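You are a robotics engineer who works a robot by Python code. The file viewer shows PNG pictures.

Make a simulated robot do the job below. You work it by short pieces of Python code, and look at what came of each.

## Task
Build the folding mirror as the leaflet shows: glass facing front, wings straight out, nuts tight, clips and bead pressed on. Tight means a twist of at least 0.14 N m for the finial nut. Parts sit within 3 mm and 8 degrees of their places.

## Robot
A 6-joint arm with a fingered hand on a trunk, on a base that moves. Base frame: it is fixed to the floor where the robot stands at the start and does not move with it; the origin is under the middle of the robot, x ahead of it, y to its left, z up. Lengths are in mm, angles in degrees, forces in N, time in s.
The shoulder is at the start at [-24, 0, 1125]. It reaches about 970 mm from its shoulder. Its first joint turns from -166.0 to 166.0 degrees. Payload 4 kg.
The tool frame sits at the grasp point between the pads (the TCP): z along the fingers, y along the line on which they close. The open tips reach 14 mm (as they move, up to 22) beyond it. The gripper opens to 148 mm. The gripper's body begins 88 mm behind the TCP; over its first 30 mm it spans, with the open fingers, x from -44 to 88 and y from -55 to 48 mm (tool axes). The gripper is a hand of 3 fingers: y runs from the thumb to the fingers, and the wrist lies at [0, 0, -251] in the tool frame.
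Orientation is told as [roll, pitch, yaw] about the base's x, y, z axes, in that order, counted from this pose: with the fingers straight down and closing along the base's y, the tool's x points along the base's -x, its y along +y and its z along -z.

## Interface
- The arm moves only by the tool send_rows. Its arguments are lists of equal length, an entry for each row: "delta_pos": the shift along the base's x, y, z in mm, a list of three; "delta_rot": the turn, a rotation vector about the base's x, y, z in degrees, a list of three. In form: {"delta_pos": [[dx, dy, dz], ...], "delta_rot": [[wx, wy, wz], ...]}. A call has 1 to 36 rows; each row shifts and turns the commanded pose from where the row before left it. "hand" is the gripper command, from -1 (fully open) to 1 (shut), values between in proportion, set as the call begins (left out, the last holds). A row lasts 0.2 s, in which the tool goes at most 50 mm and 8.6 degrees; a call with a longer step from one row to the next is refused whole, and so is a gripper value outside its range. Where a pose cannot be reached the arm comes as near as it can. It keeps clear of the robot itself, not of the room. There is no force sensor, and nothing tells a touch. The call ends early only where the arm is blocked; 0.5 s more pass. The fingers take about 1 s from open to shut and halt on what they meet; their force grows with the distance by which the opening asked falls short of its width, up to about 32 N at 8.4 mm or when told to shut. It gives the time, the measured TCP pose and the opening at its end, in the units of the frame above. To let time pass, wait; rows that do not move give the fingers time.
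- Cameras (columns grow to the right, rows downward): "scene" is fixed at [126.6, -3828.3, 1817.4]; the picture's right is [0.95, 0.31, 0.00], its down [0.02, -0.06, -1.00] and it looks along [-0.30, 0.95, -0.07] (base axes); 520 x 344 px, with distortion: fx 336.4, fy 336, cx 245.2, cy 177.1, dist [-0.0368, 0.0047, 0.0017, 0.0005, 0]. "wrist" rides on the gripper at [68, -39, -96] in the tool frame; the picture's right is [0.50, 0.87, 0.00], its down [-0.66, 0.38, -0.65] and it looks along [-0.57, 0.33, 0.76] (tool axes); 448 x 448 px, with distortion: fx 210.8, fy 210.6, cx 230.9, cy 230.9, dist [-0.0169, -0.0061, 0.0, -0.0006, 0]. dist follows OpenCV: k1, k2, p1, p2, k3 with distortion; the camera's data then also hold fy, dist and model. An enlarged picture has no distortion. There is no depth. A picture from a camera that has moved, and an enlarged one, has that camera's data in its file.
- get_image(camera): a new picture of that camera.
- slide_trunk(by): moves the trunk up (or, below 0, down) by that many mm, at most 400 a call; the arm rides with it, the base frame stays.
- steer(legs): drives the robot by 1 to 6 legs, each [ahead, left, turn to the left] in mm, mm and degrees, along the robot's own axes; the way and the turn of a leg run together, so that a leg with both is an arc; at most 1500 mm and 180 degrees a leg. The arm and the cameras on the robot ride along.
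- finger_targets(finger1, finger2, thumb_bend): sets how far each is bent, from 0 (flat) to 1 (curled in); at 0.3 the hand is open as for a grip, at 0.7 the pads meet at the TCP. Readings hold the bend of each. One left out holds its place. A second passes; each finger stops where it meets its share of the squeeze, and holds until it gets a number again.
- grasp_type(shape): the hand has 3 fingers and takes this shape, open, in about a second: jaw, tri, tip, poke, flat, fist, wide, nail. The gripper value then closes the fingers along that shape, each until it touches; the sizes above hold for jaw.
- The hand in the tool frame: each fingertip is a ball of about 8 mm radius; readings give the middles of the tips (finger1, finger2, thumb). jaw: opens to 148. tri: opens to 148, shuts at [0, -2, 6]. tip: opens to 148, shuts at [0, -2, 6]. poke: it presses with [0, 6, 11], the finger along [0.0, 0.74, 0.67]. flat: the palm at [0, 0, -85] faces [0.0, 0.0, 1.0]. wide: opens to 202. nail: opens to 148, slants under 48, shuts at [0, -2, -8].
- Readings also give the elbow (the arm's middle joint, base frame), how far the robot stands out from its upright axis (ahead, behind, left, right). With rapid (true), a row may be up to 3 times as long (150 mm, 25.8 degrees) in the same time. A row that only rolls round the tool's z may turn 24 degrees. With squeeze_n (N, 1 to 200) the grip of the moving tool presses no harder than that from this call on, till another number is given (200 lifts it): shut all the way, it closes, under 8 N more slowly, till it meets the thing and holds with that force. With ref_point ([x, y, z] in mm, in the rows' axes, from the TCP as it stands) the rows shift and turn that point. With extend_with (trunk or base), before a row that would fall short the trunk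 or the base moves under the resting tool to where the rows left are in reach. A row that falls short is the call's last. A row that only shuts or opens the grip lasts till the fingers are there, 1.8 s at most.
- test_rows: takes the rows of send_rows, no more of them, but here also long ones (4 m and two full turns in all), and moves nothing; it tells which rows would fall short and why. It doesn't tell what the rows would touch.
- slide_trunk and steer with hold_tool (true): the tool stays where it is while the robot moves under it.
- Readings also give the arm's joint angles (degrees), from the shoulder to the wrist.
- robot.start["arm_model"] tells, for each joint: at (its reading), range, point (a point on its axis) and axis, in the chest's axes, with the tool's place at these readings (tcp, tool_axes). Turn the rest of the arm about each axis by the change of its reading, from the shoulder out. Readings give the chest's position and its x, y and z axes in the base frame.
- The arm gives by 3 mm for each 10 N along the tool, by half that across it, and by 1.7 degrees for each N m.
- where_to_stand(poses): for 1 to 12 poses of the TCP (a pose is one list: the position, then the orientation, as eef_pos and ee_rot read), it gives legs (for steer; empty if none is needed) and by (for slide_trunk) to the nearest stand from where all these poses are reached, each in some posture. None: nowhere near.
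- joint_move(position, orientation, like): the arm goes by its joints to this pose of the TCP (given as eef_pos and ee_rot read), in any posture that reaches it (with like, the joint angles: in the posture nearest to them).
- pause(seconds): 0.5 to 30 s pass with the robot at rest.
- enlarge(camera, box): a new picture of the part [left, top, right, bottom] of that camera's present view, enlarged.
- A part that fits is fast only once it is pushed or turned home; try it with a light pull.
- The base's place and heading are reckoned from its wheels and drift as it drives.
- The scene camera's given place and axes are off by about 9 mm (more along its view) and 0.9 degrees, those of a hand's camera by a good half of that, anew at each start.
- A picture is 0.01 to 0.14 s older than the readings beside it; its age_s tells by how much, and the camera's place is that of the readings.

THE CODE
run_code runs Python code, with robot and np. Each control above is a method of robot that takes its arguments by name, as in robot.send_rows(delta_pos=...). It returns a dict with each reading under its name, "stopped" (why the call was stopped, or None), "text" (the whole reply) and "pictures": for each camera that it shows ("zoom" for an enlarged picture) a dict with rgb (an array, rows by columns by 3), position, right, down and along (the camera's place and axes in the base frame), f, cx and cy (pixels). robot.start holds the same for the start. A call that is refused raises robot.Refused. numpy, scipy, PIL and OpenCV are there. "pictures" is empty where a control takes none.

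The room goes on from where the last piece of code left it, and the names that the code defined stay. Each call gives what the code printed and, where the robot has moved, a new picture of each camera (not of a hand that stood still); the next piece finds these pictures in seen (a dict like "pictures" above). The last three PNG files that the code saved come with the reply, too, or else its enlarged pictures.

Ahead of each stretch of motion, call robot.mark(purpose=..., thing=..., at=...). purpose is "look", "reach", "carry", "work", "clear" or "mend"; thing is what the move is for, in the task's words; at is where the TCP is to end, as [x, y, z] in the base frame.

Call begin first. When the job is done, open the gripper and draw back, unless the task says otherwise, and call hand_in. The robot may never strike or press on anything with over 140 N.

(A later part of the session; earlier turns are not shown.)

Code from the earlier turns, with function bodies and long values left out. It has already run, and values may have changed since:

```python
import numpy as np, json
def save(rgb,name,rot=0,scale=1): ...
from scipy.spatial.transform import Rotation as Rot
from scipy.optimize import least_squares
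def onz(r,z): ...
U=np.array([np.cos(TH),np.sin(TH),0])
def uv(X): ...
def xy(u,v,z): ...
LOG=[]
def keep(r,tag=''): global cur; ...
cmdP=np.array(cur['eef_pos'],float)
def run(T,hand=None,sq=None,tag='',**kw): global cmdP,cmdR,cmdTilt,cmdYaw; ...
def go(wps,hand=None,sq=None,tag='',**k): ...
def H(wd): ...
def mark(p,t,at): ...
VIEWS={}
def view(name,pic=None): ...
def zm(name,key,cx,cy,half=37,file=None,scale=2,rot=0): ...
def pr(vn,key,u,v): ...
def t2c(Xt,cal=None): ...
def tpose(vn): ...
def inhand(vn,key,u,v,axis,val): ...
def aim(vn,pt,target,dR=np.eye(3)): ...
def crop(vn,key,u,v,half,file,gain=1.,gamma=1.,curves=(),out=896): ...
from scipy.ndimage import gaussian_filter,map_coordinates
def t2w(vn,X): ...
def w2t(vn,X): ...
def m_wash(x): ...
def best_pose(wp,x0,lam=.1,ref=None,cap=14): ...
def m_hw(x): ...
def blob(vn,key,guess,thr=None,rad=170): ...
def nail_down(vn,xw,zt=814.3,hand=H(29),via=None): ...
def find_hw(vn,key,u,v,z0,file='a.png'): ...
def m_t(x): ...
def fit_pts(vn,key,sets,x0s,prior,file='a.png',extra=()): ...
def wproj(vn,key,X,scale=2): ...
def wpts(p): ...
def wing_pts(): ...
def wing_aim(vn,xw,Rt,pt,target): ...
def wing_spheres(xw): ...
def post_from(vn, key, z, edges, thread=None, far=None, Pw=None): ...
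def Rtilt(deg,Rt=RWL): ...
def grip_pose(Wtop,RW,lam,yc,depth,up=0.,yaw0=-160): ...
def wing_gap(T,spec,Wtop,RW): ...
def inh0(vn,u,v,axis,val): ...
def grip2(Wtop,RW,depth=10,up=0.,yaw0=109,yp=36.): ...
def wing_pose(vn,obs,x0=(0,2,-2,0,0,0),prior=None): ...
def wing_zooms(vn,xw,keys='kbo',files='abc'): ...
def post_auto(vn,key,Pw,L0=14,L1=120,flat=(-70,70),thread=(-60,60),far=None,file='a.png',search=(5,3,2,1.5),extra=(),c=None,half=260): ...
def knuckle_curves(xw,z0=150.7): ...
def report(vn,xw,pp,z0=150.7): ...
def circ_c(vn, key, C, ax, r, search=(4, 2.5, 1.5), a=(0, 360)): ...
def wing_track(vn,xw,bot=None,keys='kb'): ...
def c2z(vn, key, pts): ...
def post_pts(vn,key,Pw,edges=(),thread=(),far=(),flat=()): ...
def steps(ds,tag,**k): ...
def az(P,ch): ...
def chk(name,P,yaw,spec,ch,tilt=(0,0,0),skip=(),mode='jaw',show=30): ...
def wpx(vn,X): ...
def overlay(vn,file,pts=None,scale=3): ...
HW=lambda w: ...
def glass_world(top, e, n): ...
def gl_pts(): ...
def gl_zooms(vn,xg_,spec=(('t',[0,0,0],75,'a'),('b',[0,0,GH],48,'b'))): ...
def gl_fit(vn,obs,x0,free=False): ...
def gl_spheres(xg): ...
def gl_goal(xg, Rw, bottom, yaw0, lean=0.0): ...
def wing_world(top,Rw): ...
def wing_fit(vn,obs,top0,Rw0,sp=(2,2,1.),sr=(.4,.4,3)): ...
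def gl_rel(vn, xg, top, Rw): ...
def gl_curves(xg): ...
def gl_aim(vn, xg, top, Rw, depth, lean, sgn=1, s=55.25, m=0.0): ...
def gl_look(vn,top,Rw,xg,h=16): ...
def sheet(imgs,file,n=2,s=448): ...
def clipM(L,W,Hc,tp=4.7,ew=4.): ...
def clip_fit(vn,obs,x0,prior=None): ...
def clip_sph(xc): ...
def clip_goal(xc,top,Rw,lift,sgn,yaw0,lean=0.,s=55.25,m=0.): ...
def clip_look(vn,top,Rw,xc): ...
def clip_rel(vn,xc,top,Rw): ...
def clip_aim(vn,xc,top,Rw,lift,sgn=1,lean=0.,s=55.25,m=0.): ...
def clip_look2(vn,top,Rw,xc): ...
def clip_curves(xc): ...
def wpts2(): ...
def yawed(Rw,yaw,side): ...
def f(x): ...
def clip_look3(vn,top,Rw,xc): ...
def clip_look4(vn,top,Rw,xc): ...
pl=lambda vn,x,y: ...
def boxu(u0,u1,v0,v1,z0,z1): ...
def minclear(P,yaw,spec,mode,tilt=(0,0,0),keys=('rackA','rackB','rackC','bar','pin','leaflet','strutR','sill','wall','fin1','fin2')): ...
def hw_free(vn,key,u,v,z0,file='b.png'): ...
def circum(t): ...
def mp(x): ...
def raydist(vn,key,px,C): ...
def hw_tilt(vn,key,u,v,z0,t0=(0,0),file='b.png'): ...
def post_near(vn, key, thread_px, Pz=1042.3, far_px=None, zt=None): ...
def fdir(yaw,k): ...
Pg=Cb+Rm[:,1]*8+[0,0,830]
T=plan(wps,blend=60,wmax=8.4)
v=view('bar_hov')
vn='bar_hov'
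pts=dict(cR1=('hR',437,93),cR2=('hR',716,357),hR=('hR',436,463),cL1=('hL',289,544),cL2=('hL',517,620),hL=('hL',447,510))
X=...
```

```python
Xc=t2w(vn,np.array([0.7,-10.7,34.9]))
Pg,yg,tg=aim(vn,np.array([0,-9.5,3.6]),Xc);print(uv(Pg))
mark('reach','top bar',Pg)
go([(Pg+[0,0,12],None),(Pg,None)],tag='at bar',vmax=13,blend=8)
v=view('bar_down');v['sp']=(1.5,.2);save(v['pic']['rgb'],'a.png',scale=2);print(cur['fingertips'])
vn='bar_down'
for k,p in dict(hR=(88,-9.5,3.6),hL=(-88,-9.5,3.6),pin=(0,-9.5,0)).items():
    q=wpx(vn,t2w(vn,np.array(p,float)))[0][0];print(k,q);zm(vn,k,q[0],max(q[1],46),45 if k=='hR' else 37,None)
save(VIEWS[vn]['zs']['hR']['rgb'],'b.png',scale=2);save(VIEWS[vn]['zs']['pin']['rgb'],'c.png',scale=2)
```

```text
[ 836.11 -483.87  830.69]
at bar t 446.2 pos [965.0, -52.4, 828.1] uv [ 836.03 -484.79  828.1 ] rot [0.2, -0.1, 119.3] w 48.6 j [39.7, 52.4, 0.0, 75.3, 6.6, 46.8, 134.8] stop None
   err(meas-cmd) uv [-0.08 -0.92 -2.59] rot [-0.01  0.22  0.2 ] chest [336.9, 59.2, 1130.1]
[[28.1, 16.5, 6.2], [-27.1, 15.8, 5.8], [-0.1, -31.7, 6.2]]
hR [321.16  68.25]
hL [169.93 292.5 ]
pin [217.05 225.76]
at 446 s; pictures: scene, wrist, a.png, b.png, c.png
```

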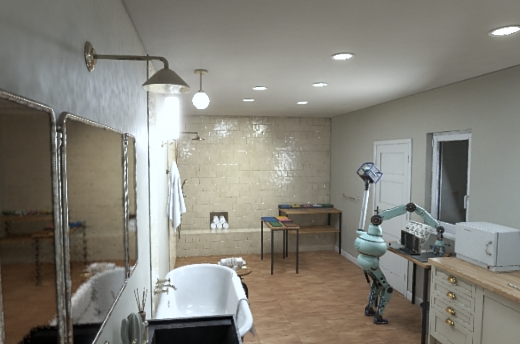

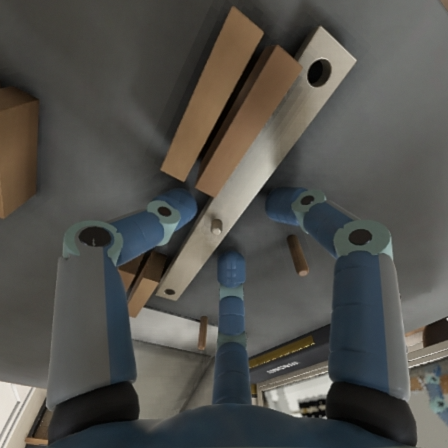

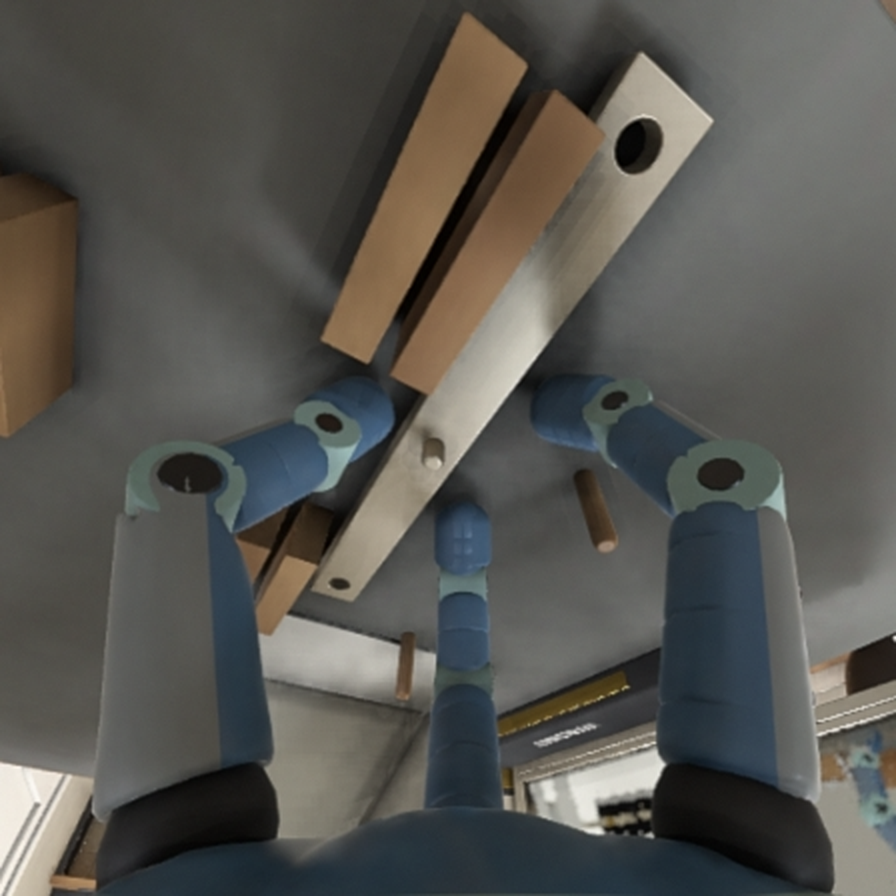

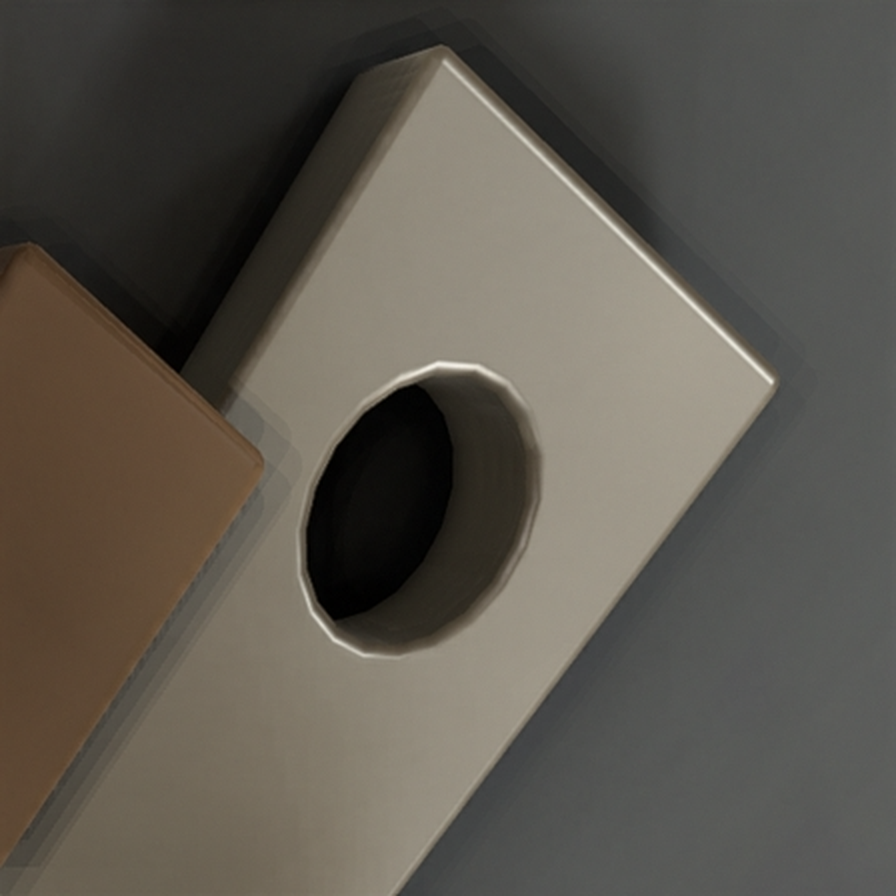

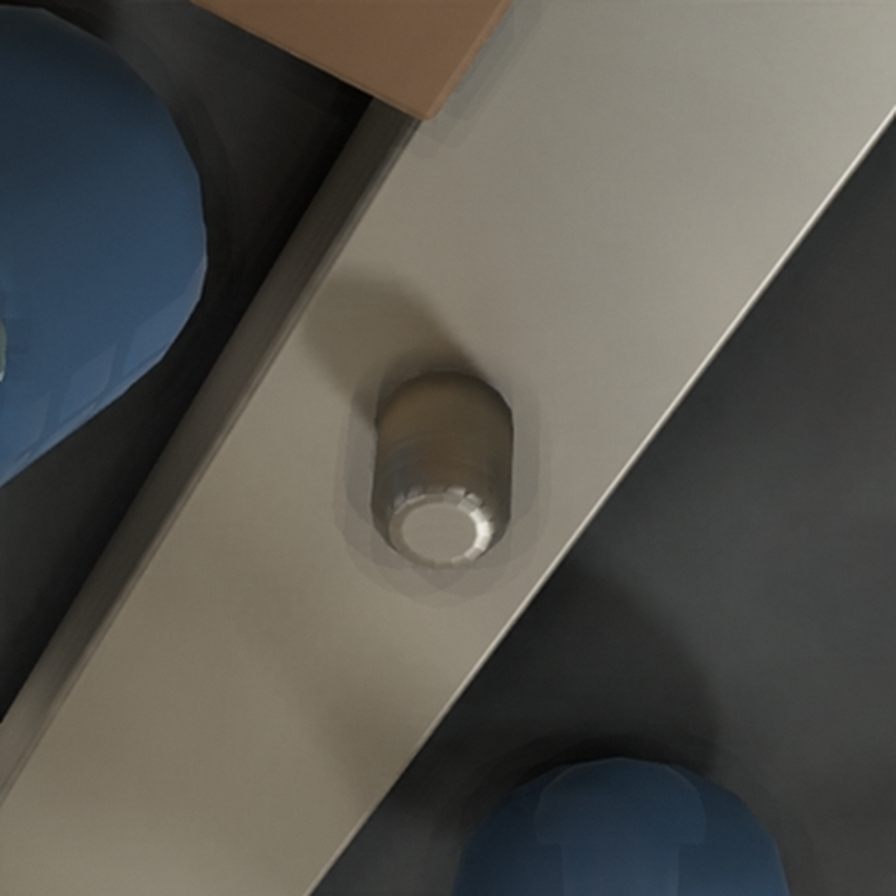

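```python
def mfit(vn,model,x0,prior=None,search=(5,3,2,1.5),sg=1.0,files=None,gamma=.8):
    # model(x) -> dict key -> list of 3D curves (tool frame)
    Zs=VIEWS[vn]['zs'];x=np.array(x0,float);keys=list(model(x).keys());IM={}
    for k in keys:
        im=np.sqrt(Zs[k]['rgb'].astype(float)/255)*255;IM[k]=np.stack([gaussian_filter(im[...,c],sg) for c in range(3)],-1)
    P2=lambda k,X:t2c(X)*Zs[k]['f']+[Zs[k]['cx'],Zs[k]['cy']]
    for s_ in search:
        M=model(x);D={}
        for k in keys:
            cs=[P2(k,c) for c in M[k]];pts=np.vstack(cs);tn=np.vstack([np.gradient(c,axis=0) for c in cs]);nm=np.c_[-tn[:,1],tn[:,0]];nm/=np.linalg.norm(nm,axis=1)[:,None]
            ss=np.arange(-s_-.5,s_+.51,.125);Q=pts[:,None]+nm[:,None]*ss[None,:,None]
            prof=np.stack([map_coordinates(IM[k][...,c],[Q[...,1],Q[...,0]],order=3,mode='nearest') for c in range(3)],-1)
            g=np.linalg.norm(prof[:,8:]-prof[:,:-8],axis=-1);sm=ss[4:-4];j=(g*np.exp(-.5*(sm/(s_*1.2))**2)).argmax(1);gs=g[np.arange(len(j)),j]
            hh,ww=IM[k].shape[:2];ok=(pts[:,0]>3)&(pts[:,1]>3)&(pts[:,0]<ww-4)&(pts[:,1]<hh-4)
            D[k]=(pts+nm*sm[j][:,None],nm,np.clip(gs/5,0,1)*((j>0)&(j<len(sm)-1))*ok)
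        def f(x):
            M=model(x);e=np.concatenate([((np.vstack([P2(k,c) for c in M[k]])-D[k][0])*D[k][1]).sum(1)*D[k][2]/.7 for k in keys])
            return e if prior is None else np.r_[e,prior(x)]
        s=least_squares(f,x,loss='cauchy');x=s.x
    rms=np.sqrt(np.mean(s.fun**2))*.7
    if files:
        M=model(x)
        for k,fn in files.items(): crop(vn,k,448,448,448,fn,gamma=gamma,curves=[(t2c(c),'red') for c in M[k]])
    return x,rms
BD=dict(L=98.5,W=9.85,S=88.,r=5.0,T=10.3)
def barT(x): return Rot.from_rotvec(np.radians(x[3:6])).as_matrix(),np.array(x[:3])
def ln(a,b,n=20): return np.linspace(np.array(a,float),np.array(b,float),n)
def circ(c,r,a0=0,a1=360,n=36): t=np.radians(np.linspace(a0,a1,n));return np.array(c,float)+r*np.c_[np.cos(t),np.sin(t),0*t]
def m_bar(x,keys=('hR','pin','hL'),D=None):
    D=D or BD;R_,c=barT(x);L,W,S,r=D['L'],D['W'],D['S'],D['r'];e=.2
    M=dict(hR=[ln([L,-W+1,e],[L,W-1,e]),ln([L-1,W,e],[70,W,e]),circ([S,0,e],r-.15,95,200,14),ln([L-1,-W,D['T']-e],[88,-W,D['T']-e],8)],
           pin=[ln([12,W,e],[-4,W,e],15)],
           hL=[ln([-L,-W+1,e],[-L,W-1,e]),ln([-L+1,W,e],[-55,W,e]),circ([-S,0,e],r-.1,-80,80,18)])
    return {k:[q@R_.T+c for q in M[k]] for k in keys}
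vn='bar_down'
X={k:inhand(vn,*p,2,3.6) for k,p in dict(hR=('hR',419,510),c1=('hR',443,45),c2=('hR',779,382)).items()};print(X)
save(VIEWS[vn]['zs']['hL']['rgb'],'c.png',scale=2)
x0=np.r_[X['hR']-[88,0,0],0,0,-.1]
xb,rms=mfit(vn,m_bar,x0,prior=lambda x:[x[3]*3],files=dict(hR='a.png',pin='b.png',hL='c.png'));print(xb,rms)
```

```text
{'hR': array([86.56, -9.1 ,  3.6 ]), 'c1': array([ 97.19, -18.62,   3.6 ]), 'c2': array([96.96,  0.66,  3.6 ])}
[-1.37 -9.21  4.37  0.12  0.09  0.28] 0.2966710216171442
at 446 s; pictures: a.png, b.png, c.png
```

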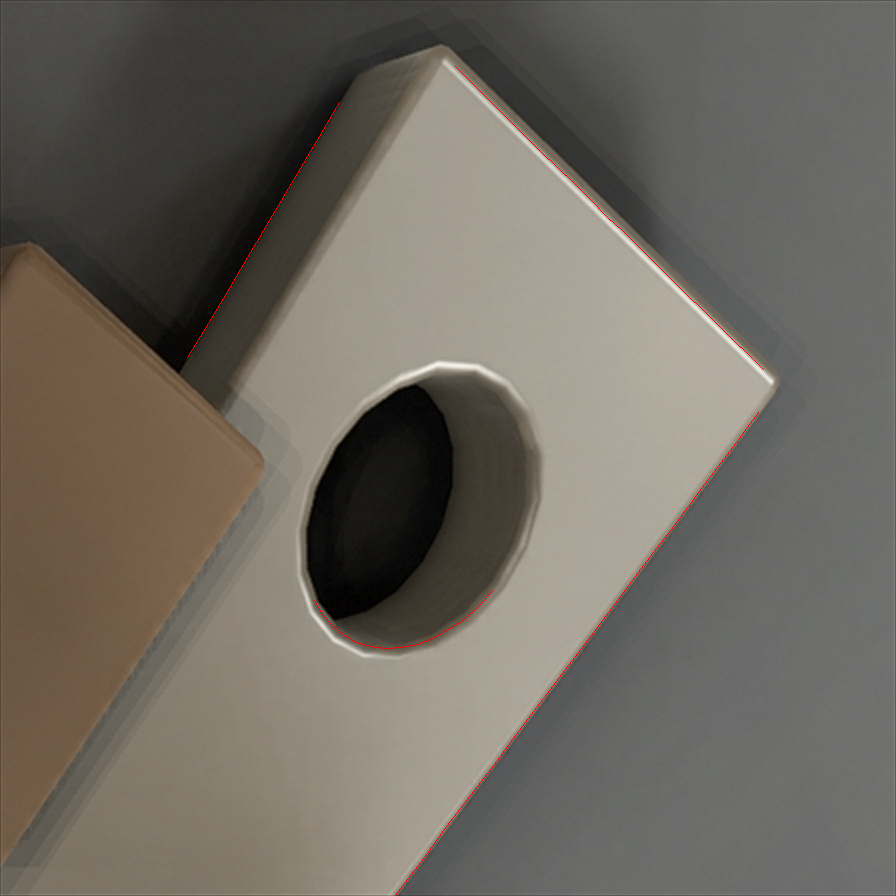

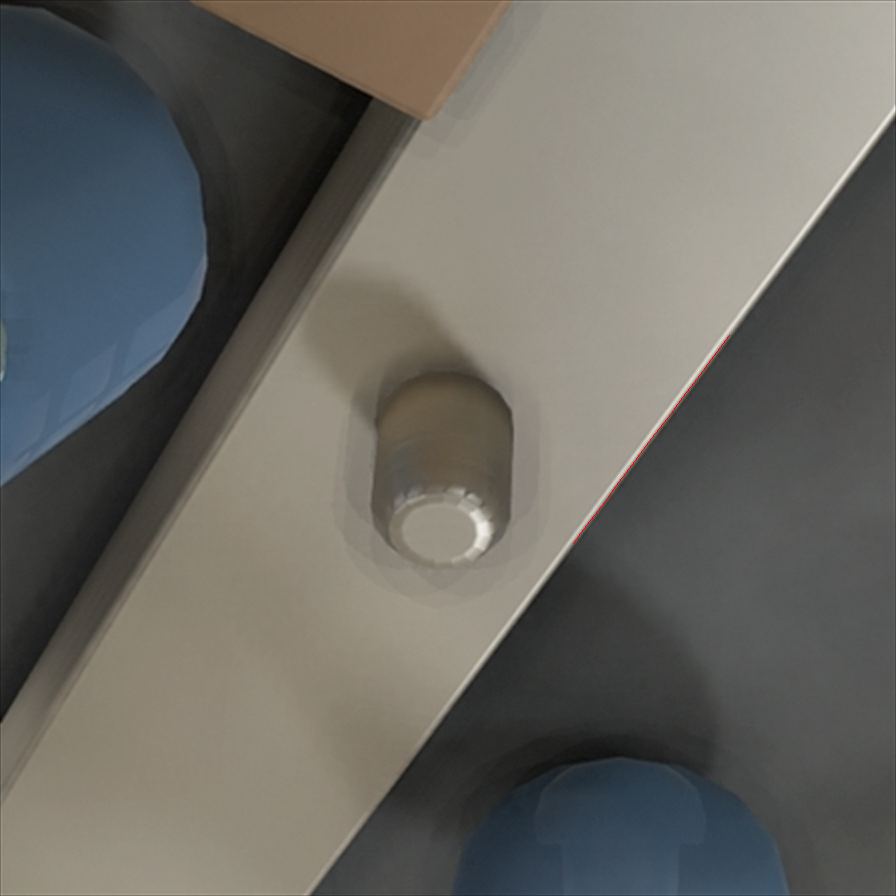

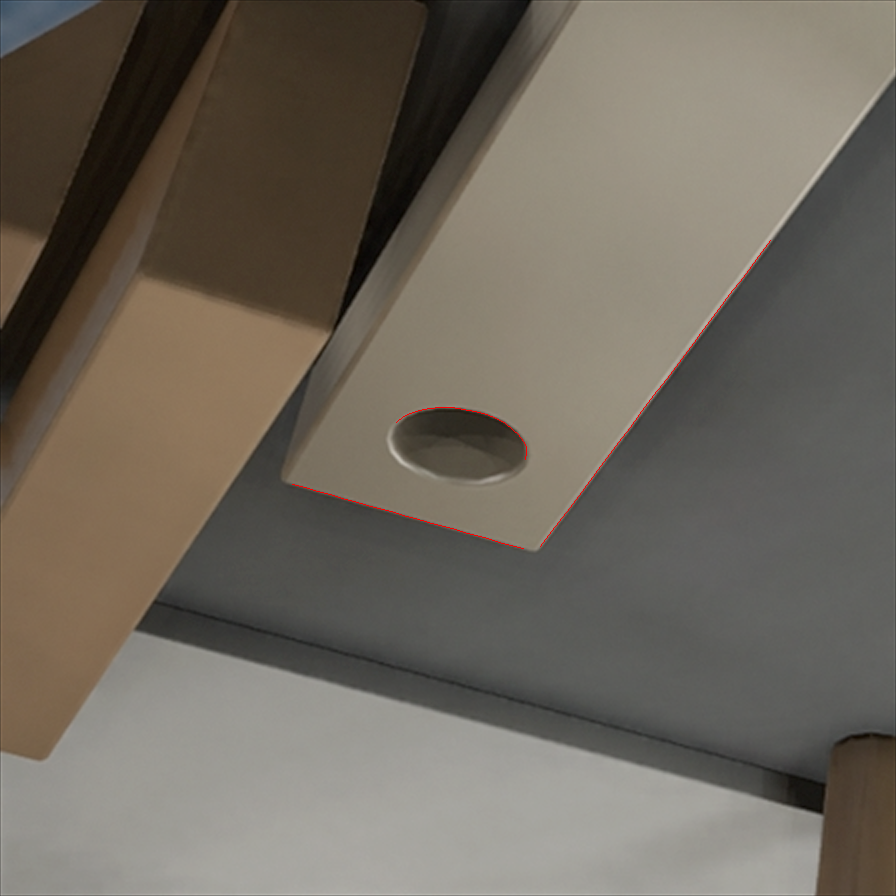

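```python
dw=tpose('bar_down')[0]@np.array([-1.0,0,1.3])
steps([dw,dw,dw,dw,dw,dw],'grip bar',hand=1,sq=7)
def bar_look(vn,x0,files=None):
    v=view(vn);v['sp']=(1.5,.2);R_,c=barT(x0)
    for k,p in dict(hR=(88,0,0),hL=(-88,0,0),pin=(0,0,-3)).items():
        q=wpx(vn,t2w(vn,R_@np.array(p,float)+c))[0][0];zm(vn,k,q[0],max(q[1],46),45 if k=='hR' else 37,None)
    print(cur['fingertips'])
bar_look('bar_grip',np.r_[0,-7,3,0,0,0])
for k,f in dict(hR='a.png',pin='b.png',hL='c.png').items(): save(VIEWS['bar_grip']['zs'][k]['rgb'],f,scale=2)
```

```text
grip bar t 447.8 pos [963.4, -51.3, 827.5] uv [ 835.11 -483.08  827.5 ] rot [0.2, -0.1, 119.3] w 25.2 j [39.6, 52.4, 0.0, 75.5, 6.6, 46.6, 134.8] stop None
   err(meas-cmd) uv [-0.96 -0.22 -1.9 ] rot [-0.01  0.22  0.2 ] chest [336.9, 59.3, 1130.1]
[[11.5, 7.6, 6.0], [-11.3, 6.8, 6.0], [0.0, -27.9, 6.1]]
at 448 s; pictures: scene, wrist, a.png, b.png, c.png
```

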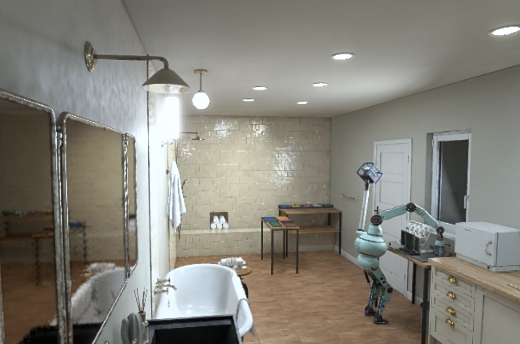

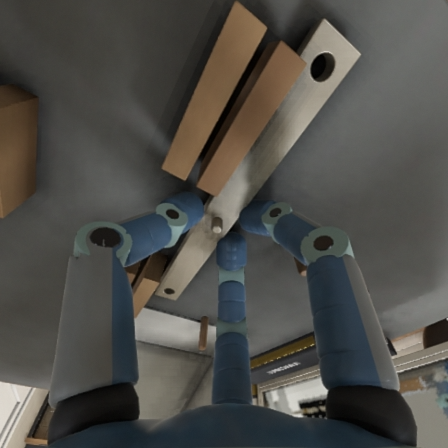

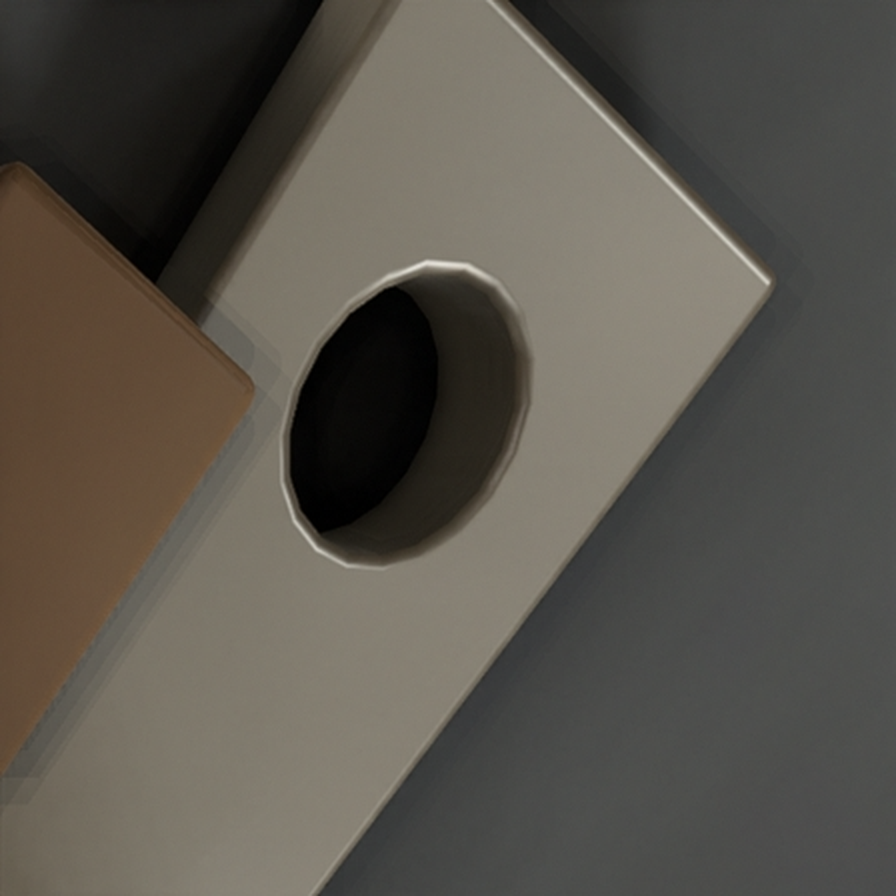

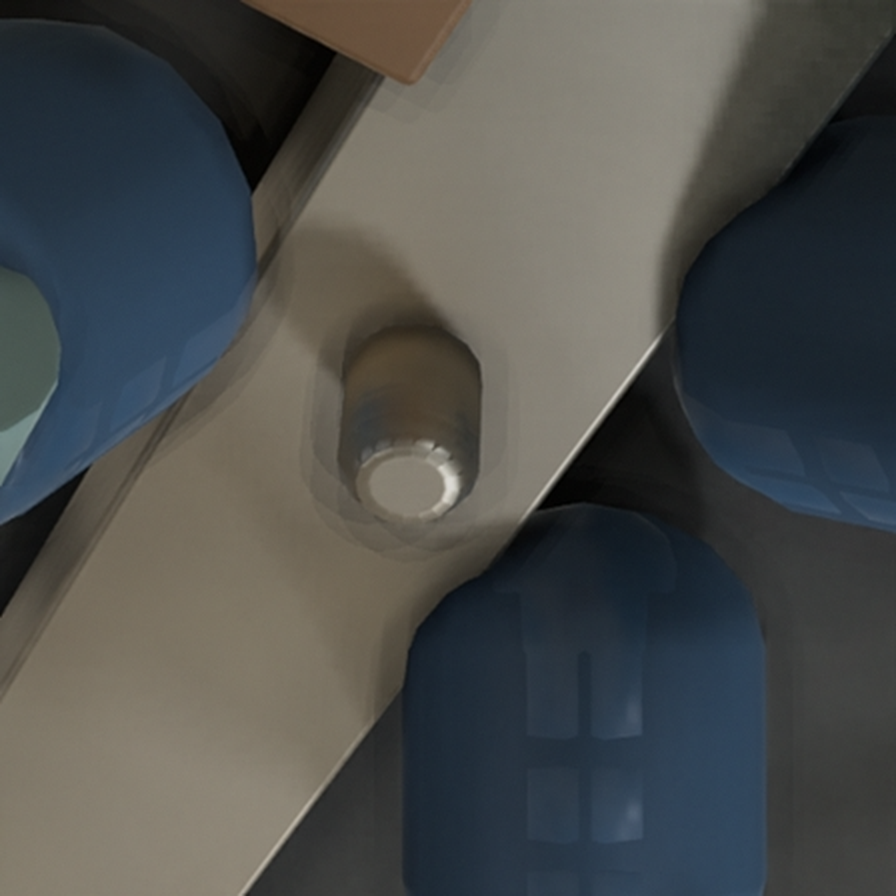

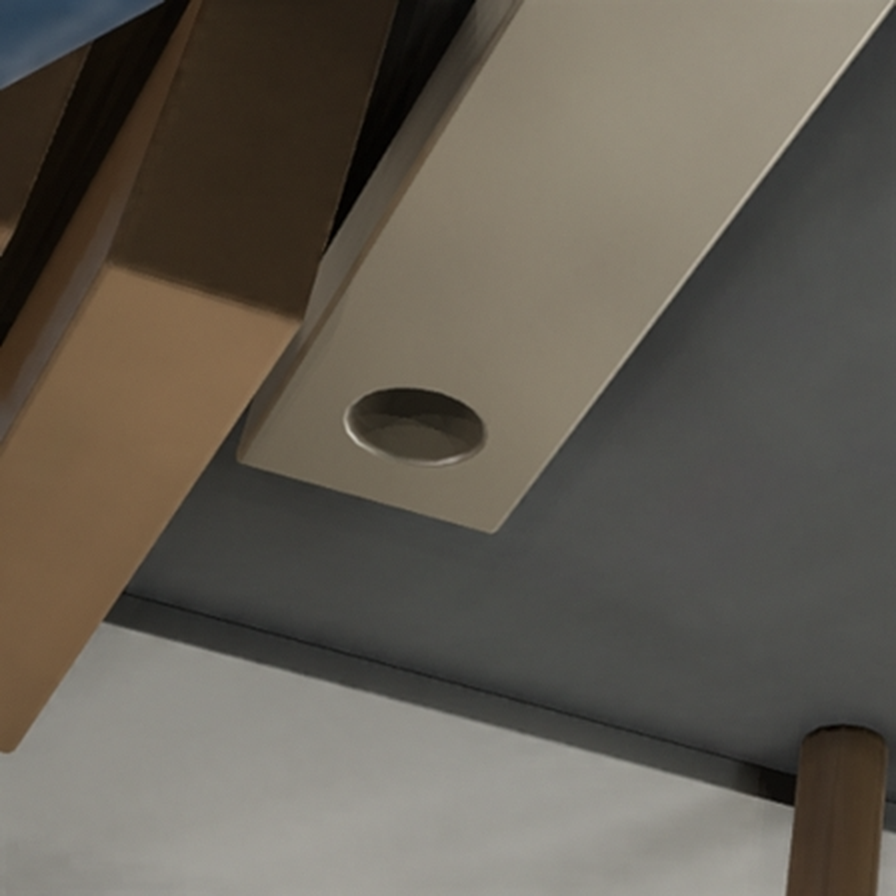

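```python
mark('carry','top bar',cmdP+[0,0,14]-U*3)
steps([[0,0,2]-U*.5,[0,0,6]-U*1.5,[0,0,11]-U*2.5,[0,0,14]-U*3],'lift bar')
bar_look('bar_lift',np.r_[0,-10,3,0,0,0])
for k,f in dict(hR='a.png',pin='b.png',hL='c.png').items(): save(VIEWS['bar_lift']['zs'][k]['rgb'],f,scale=2)
```

```text
lift bar t 449.1 pos [961.8, -51.5, 840.3] uv [ 833.59 -482.53  840.3 ] rot [0.2, -0.1, 119.3] w 16.8 j [39.9, 50.7, 0.0, 76.6, 6.6, 47.3, 134.7] stop None
   err(meas-cmd) uv [ 0.52  0.33 -3.1 ] rot [-0.01  0.22  0.2 ] chest [336.9, 59.3, 1130.1]
[[3.3, -1.6, 3.8], [-7.6, 1.0, 4.5], [0.3, -17.8, 2.8]]
at 449 s; pictures: scene, wrist, a.png, b.png, c.png
```

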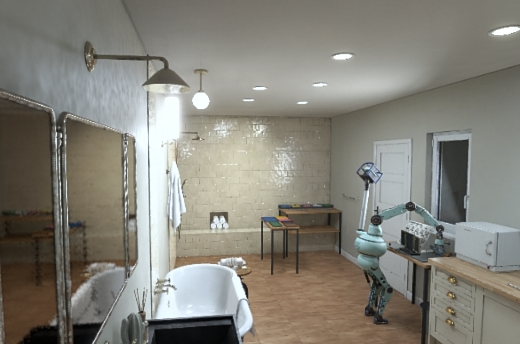

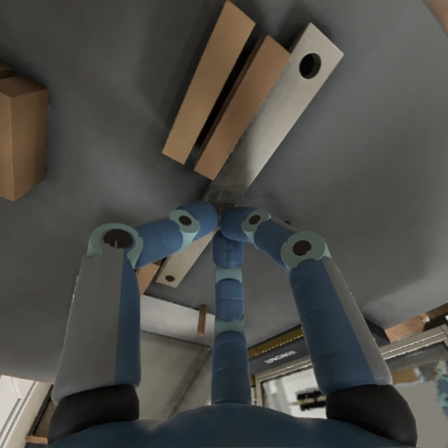

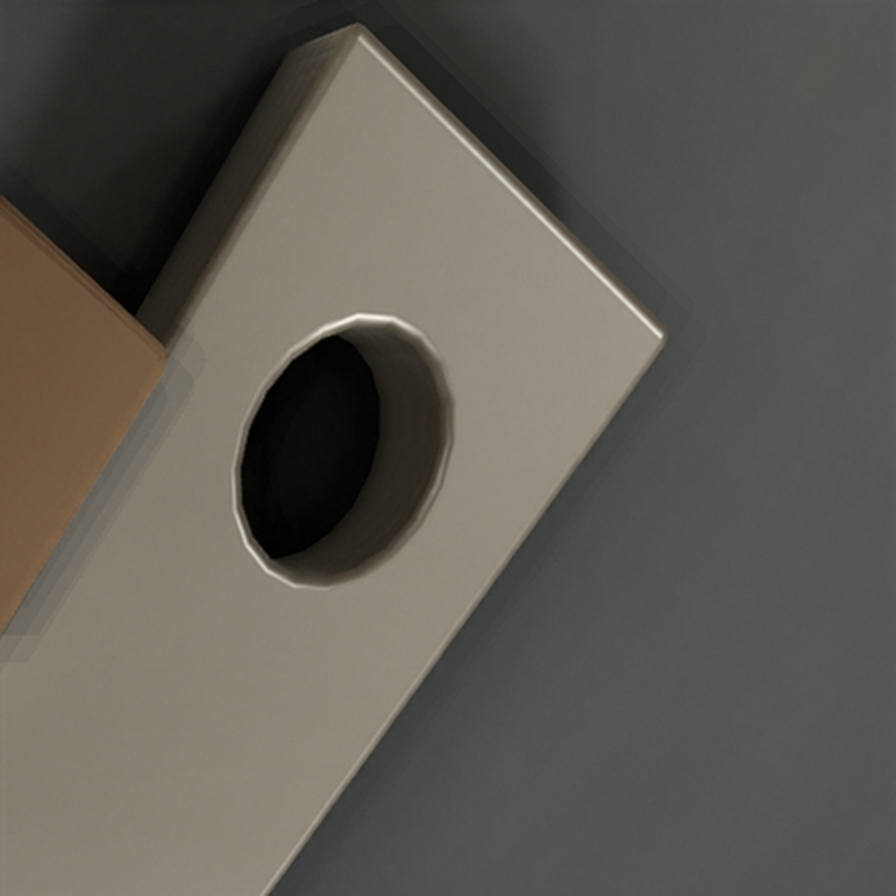

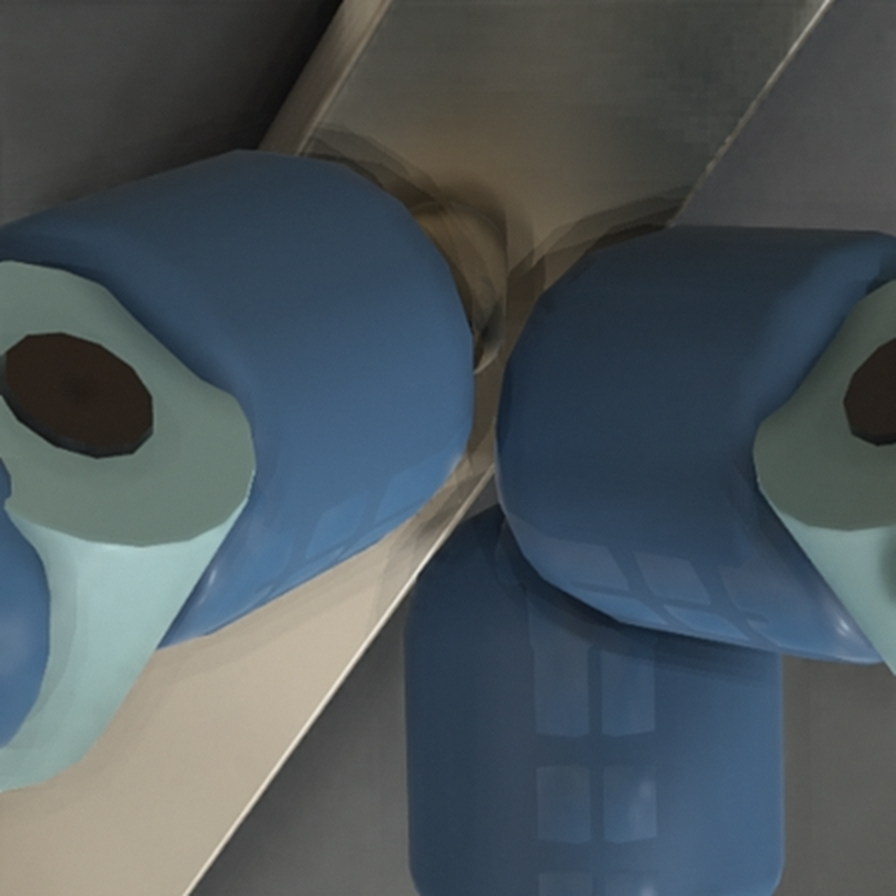

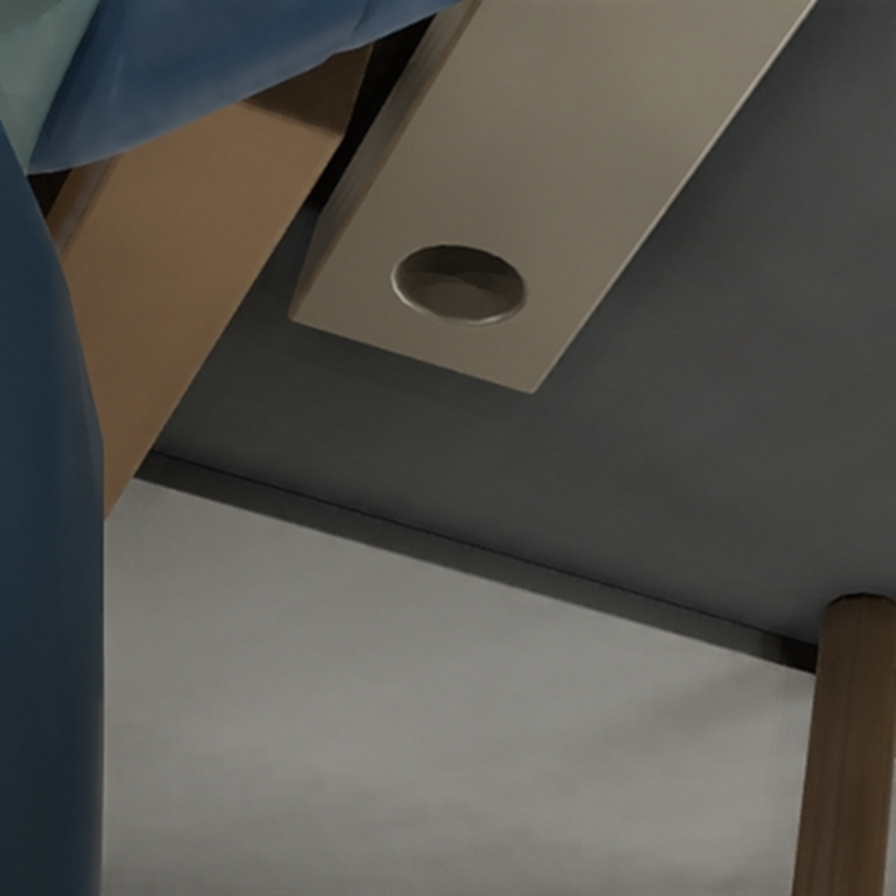

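```python
for t,r in LOG:
    if r.get('shape')=='nail' and ('wa1' in t or 'wa4' in t or 'nail' in t): print(t,r['gripper_width'],r['fingertips'],r['bend'],round(r['eef_pos'][2],1))
print([ (k,list(VIEWS[k]['zs'].keys())) for k in ('wa1_down','wa1_lift','wa4_down','wa4_lift','nail0','nail1','nail2')])
save(list(VIEWS['wa1_lift']['zs'].values())[0]['rgb'],'a.png',scale=2);save(VIEWS['wa1_down']['pic']['rgb'],'b.png',scale=2)
seenb=set()
for t,r in LOG:
    if 'bend' in r and r.get('shape')!='nail':
        b=tuple(r['bend'])
        if max(b)-min(b)>.08 and b not in seenb: seenb.add(b);print(t,r['shape'],b,r['fingertips'])
```

```text
nail 136.4 [[69.7, 39.6, 6.6], [-69.7, 40.5, 5.9], [0.1, -80.9, 6.5]] [0.31, 0.31, 0.33] 1107.9
nails down 28.0 [[18.8, 10.6, -7.7], [-19.1, 11.0, -8.4], [-0.2, -21.6, -8.7]] [0.68, 0.67, 0.56] 816.1
nails down 28.8 [[19.9, 11.9, -7.1], [-18.1, 11.2, -8.3], [-0.3, -22.5, -7.6]] [0.67, 0.67, 0.56] 815.2
nail 140.5 [[70.3, 39.2, 6.8], [-68.8, 39.4, 6.7], [-0.2, -81.0, 6.5]] [0.31, 0.31, 0.32] 864.1
wa1_down 29.9 [[19.2, 11.2, -7.4], [-18.4, 10.9, -8.3], [-0.2, -23.8, -7.7]] [0.67, 0.67, 0.54] 815.8
wa1_grip 10.8 [[10.8, 6.3, -6.7], [-11.9, 6.7, -6.5], [-0.2, -15.5, -6.5]] [0.72, 0.72, 0.6] 813.3
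wa1_lift 12.8 [[11.8, 5.7, -8.8], [-12.1, 7.1, -7.9], [0.5, -16.7, -8.5]] [0.73, 0.72, 0.59] 842.1
wa1_post 12.8 [[11.8, 5.7, -8.8], [-12.1, 7.1, -7.9], [0.5, -16.7, -8.5]] [0.73, 0.72, 0.59] 1059.3
wa1_near 12.8 [[11.8, 5.7, -8.8], [-12.1, 7.1, -7.9], [0.5, -16.7, -8.5]] [0.73, 0.72, 0.59] 1045.6
wa1_in 12.8 [[11.8, 5.7, -8.8], [-12.1, 7.1, -7.9], [0.5, -16.7, -8.5]] [0.73, 0.72, 0.59] 1038.8
wa1_in2 12.8 [[11.8, 5.7, -8.8], [-12.1, 7.1, -7.9], [0.5, -16.7, -8.5]] [0.73, 0.72, 0.59] 1033.4
wa1_rel 27.2 [[19.4, 11.3, -8.2], [-19.1, 11.6, -8.1], [0.0, -21.3, -8.0]] [0.68, 0.67, 0.55] 1033.4
wa4_hov 27.3 [[19.4, 11.3, -8.2], [-19.1, 11.6, -8.1], [0.0, -21.3, -8.0]] [0.67, 0.67, 0.55] 843.2
wa4_down 27.3 [[19.4, 11.3, -8.2], [-19.1, 11.6, -8.1], [0.0, -21.3, -8.0]] [0.67, 0.67, 0.55] 814.3
wa4_touch 27.3 [[19.4, 11.3, -8.2], [-19.1, 11.6, -8.1], [0.0, -21.3, -8.0]] [0.67, 0.67, 0.55] 813.1
wa4_grip 12.0 [[11.3, 7.4, -7.1], [-11.1, 6.2, -8.3], [0.1, -15.7, -7.9]] [0.72, 0.73, 0.6] 813.1
wa4_lift 12.5 [[11.9, 7.3, -9.7], [-11.1, 6.2, -8.3], [0.1, -15.7, -7.9]] [0.72, 0.73, 0.6] 841.8
wa4_post 11.8 [[13.3, 6.0, -8.3], [-11.1, 6.2, -8.3], [-0.4, -13.8, -9.1]] [0.72, 0.72, 0.6] 1055.6
wa4_near 11.9 [[11.9, 6.0, -8.1], [-11.1, 6.2, -8.3], [-0.4, -13.8, -9.1]] [0.72, 0.72, 0.6] 1047.8
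wa4_n2 11.9 [[11.9, 6.0, -8.1], [-11.1, 6.2, -8.3], [-0.4, -13.8, -9.1]] [0.72, 0.72, 0.6] 1043.8
wa4_in 7.9 [[8.0, 4.3, -11.0], [-6.7, 4.4, -9.5], [0.2, -11.0, -10.2]] [0.75, 0.75, 0.61] 1039.0
clear wa4 0.0 [[6.1, 3.9, -8.2], [-5.2, 3.7, -8.2], [0.2, -7.4, -8.2]] [0.75, 0.75, 0.63] 1083.9
[('wa1_down', ['a', 'a_c', 'th']), ('wa1_lift', ['a', 'a_c']), ('wa4_down', ['a']), ('wa4_lift', ['a']), ('nail0', []), ('nail1', ['a', 'b', 'c']), ('nail2', ['a'])]
thumb fingers (0.67, 0.67, 0.42) [[19.7, 10.6, -8.1], [-20.9, 12.7, -8.0], [0.0, -38.8, -4.2]]
thumb fingers (0.67, 0.67, 0.34) [[19.7, 10.6, -8.1], [-20.9, 12.7, -8.0], [-0.7, -58.4, 6.0]]
over wa2 fingers (0.67, 0.67, 0.32) [[19.9, 10.6, -8.6], [-20.9, 12.7, -8.0], [0.6, -80.9, 6.5]]
thumb fingers (0.67, 0.67, 0.35) [[19.9, 10.6, -8.6], [-20.9, 12.7, -8.0], [0.7, -70.6, 7.1]]
wait fingers (0.67, 0.67, 0.36) [[19.9, 10.6, -8.6], [-20.9, 12.7, -8.0], [-0.1, -58.5, 7.4]]
press wa2 fingers (0.67, 0.67, 0.38) [[19.9, 10.6, -8.6], [-20.9, 12.7, -8.0], [-0.3, -53.2, 4.3]]
drag 1 fingers (0.67, 0.67, 0.39) [[19.9, 10.6, -8.6], [-20.9, 12.7, -8.0], [-0.1, -45.6, -0.6]]
thumb fingers (0.68, 0.68, 0.34) [[17.9, 11.0, -7.9], [-17.7, 10.0, -8.3], [0.2, -63.9, 4.0]]
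over wa3 fingers (0.68, 0.68, 0.35) [[17.9, 11.0, -7.9], [-17.7, 10.0, -8.3], [0.0, -72.9, 5.7]]
thumb fingers (0.68, 0.68, 0.37) [[17.9, 11.0, -7.9], [-17.7, 10.0, -8.3], [0.1, -34.5, 5.7]]
over wa3 fingers (0.68, 0.68, 0.57) [[17.9, 11.0, -7.9], [-17.7, 10.0, -8.3], [-0.6, -23.0, -4.2]]
w1_in fingers (0.69, 0.68, 0.59) [[5.2, 4.6, 7.9], [-7.7, 3.7, 8.1], [0.1, -28.0, 5.7]]
w1_up fingers (0.7, 0.69, 0.6) [[5.9, 2.1, 7.9], [-7.9, 1.8, 7.5], [0.1, -26.2, 5.7]]
wide wide (0.06, 0.06, 0.32) [[94.2, 54.2, -10.8], [-93.7, 55.1, -11.0], [0.0, -102.2, -6.8]]
w1_down3 fingers (0.31, 0.31, 0.6) [[70.5, 40.6, 6.5], [-70.1, 39.8, 6.4], [0.4, -24.7, 6.0]]
w1_grip3 fingers (0.38, 0.36, 0.6) [[59.3, 32.8, 5.8], [-62.5, 35.3, 6.6], [-0.3, -25.9, 6.2]]
w1_lift3 fingers (0.37, 0.37, 0.6) [[59.6, 32.4, 6.1], [-60.5, 33.9, 6.3], [-0.3, -25.9, 6.2]]
w1_release fingers (0.33, 0.33, 0.6) [[66.6, 37.3, 5.5], [-65.7, 38.0, 6.8], [-0.3, -25.9, 6.2]]
to B 1 fingers (0.32, 0.32, 0.6) [[67.8, 39.6, 6.0], [-66.8, 38.4, 5.9], [0.1, -26.1, 6.1]]
gA_grip fingers (0.62, 0.62, 0.71) [[18.8, 13.1, 6.4], [-18.6, 13.4, 6.0], [0.8, -3.5, 4.1]]
gA_lift fingers (0.62, 0.62, 0.72) [[19.1, 11.0, 5.7], [-19.2, 10.1, 6.3], [0.2, -2.9, 1.6]]
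c2_in3 wide (0.71, 0.72, 0.63) [[4.7, 3.4, 5.1], [-5.1, 4.3, 1.7], [0.4, -17.2, 5.4]]
grip bar jaw (0.67, 0.67, 0.59) [[11.5, 7.6, 6.0], [-11.3, 6.8, 6.0], [0.0, -27.9, 6.1]]
lift bar jaw (0.72, 0.71, 0.62) [[3.3, -1.6, 3.8], [-7.6, 1.0, 4.5], [0.3, -17.8, 2.8]]
at 449 s; pictures: a.png, b.png
```

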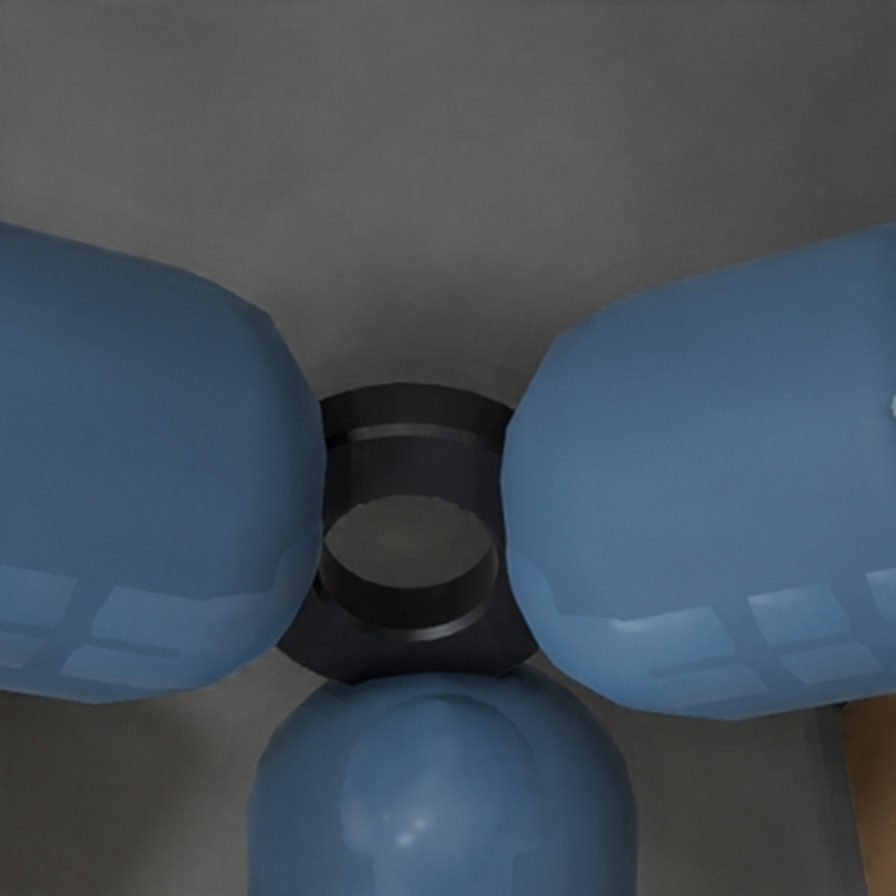

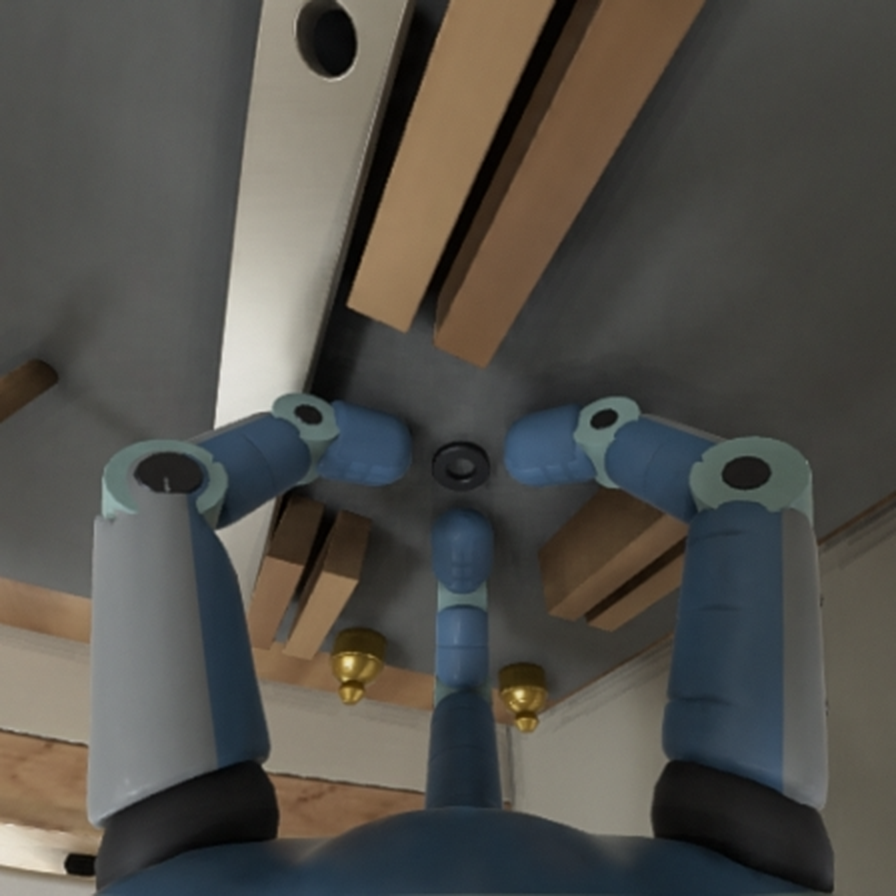

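```python
vn='bar_lift'
X={k:w2t(vn,onz(pr(vn,*p),824.7)) for k,p in dict(hR=('hR',343,451),hL=('hL',458,284)).items()};print(X,np.linalg.norm(X['hR']-X['hL']))
d=X['hR']-X['hL'];x0=np.r_[(X['hR']+X['hL'])/2,0,0,np.degrees(np.arctan2(d[1],d[0]))]
xb,rms=mfit(vn,lambda x:m_bar(x,('hR','hL')),x0,prior=lambda x:[x[3]*3,x[4]*10],files=dict(hR='a.png',hL='c.png'));print(xb,rms,uv(t2w(vn,xb[:3])))
vn='bar_grip'
xg,rms=mfit(vn,lambda x:m_bar(x,('hR','hL')),np.r_[.5,-9.6,3.3,0,0,.3],prior=lambda x:[x[3]*3,x[4]*10],search=(8,5,3,2));print(xg,rms,uv(t2w(vn,xg[:3])))
```

```text
{'hR': array([ 87.96, -10.44,  15.83]), 'hL': array([-86.72, -13.04,  16.  ])} 174.69224811889015
[  0.27 -11.51  16.35   0.02   0.05   0.82] 0.2161329883885214 [ 844.63 -482.48  824.27]
[ 0.66 -9.9   3.61  0.18  0.03  0.46] 0.3753264133429679 [ 845.89 -483.58  825.07]
at 449 s; pictures: a.png, c.png
```

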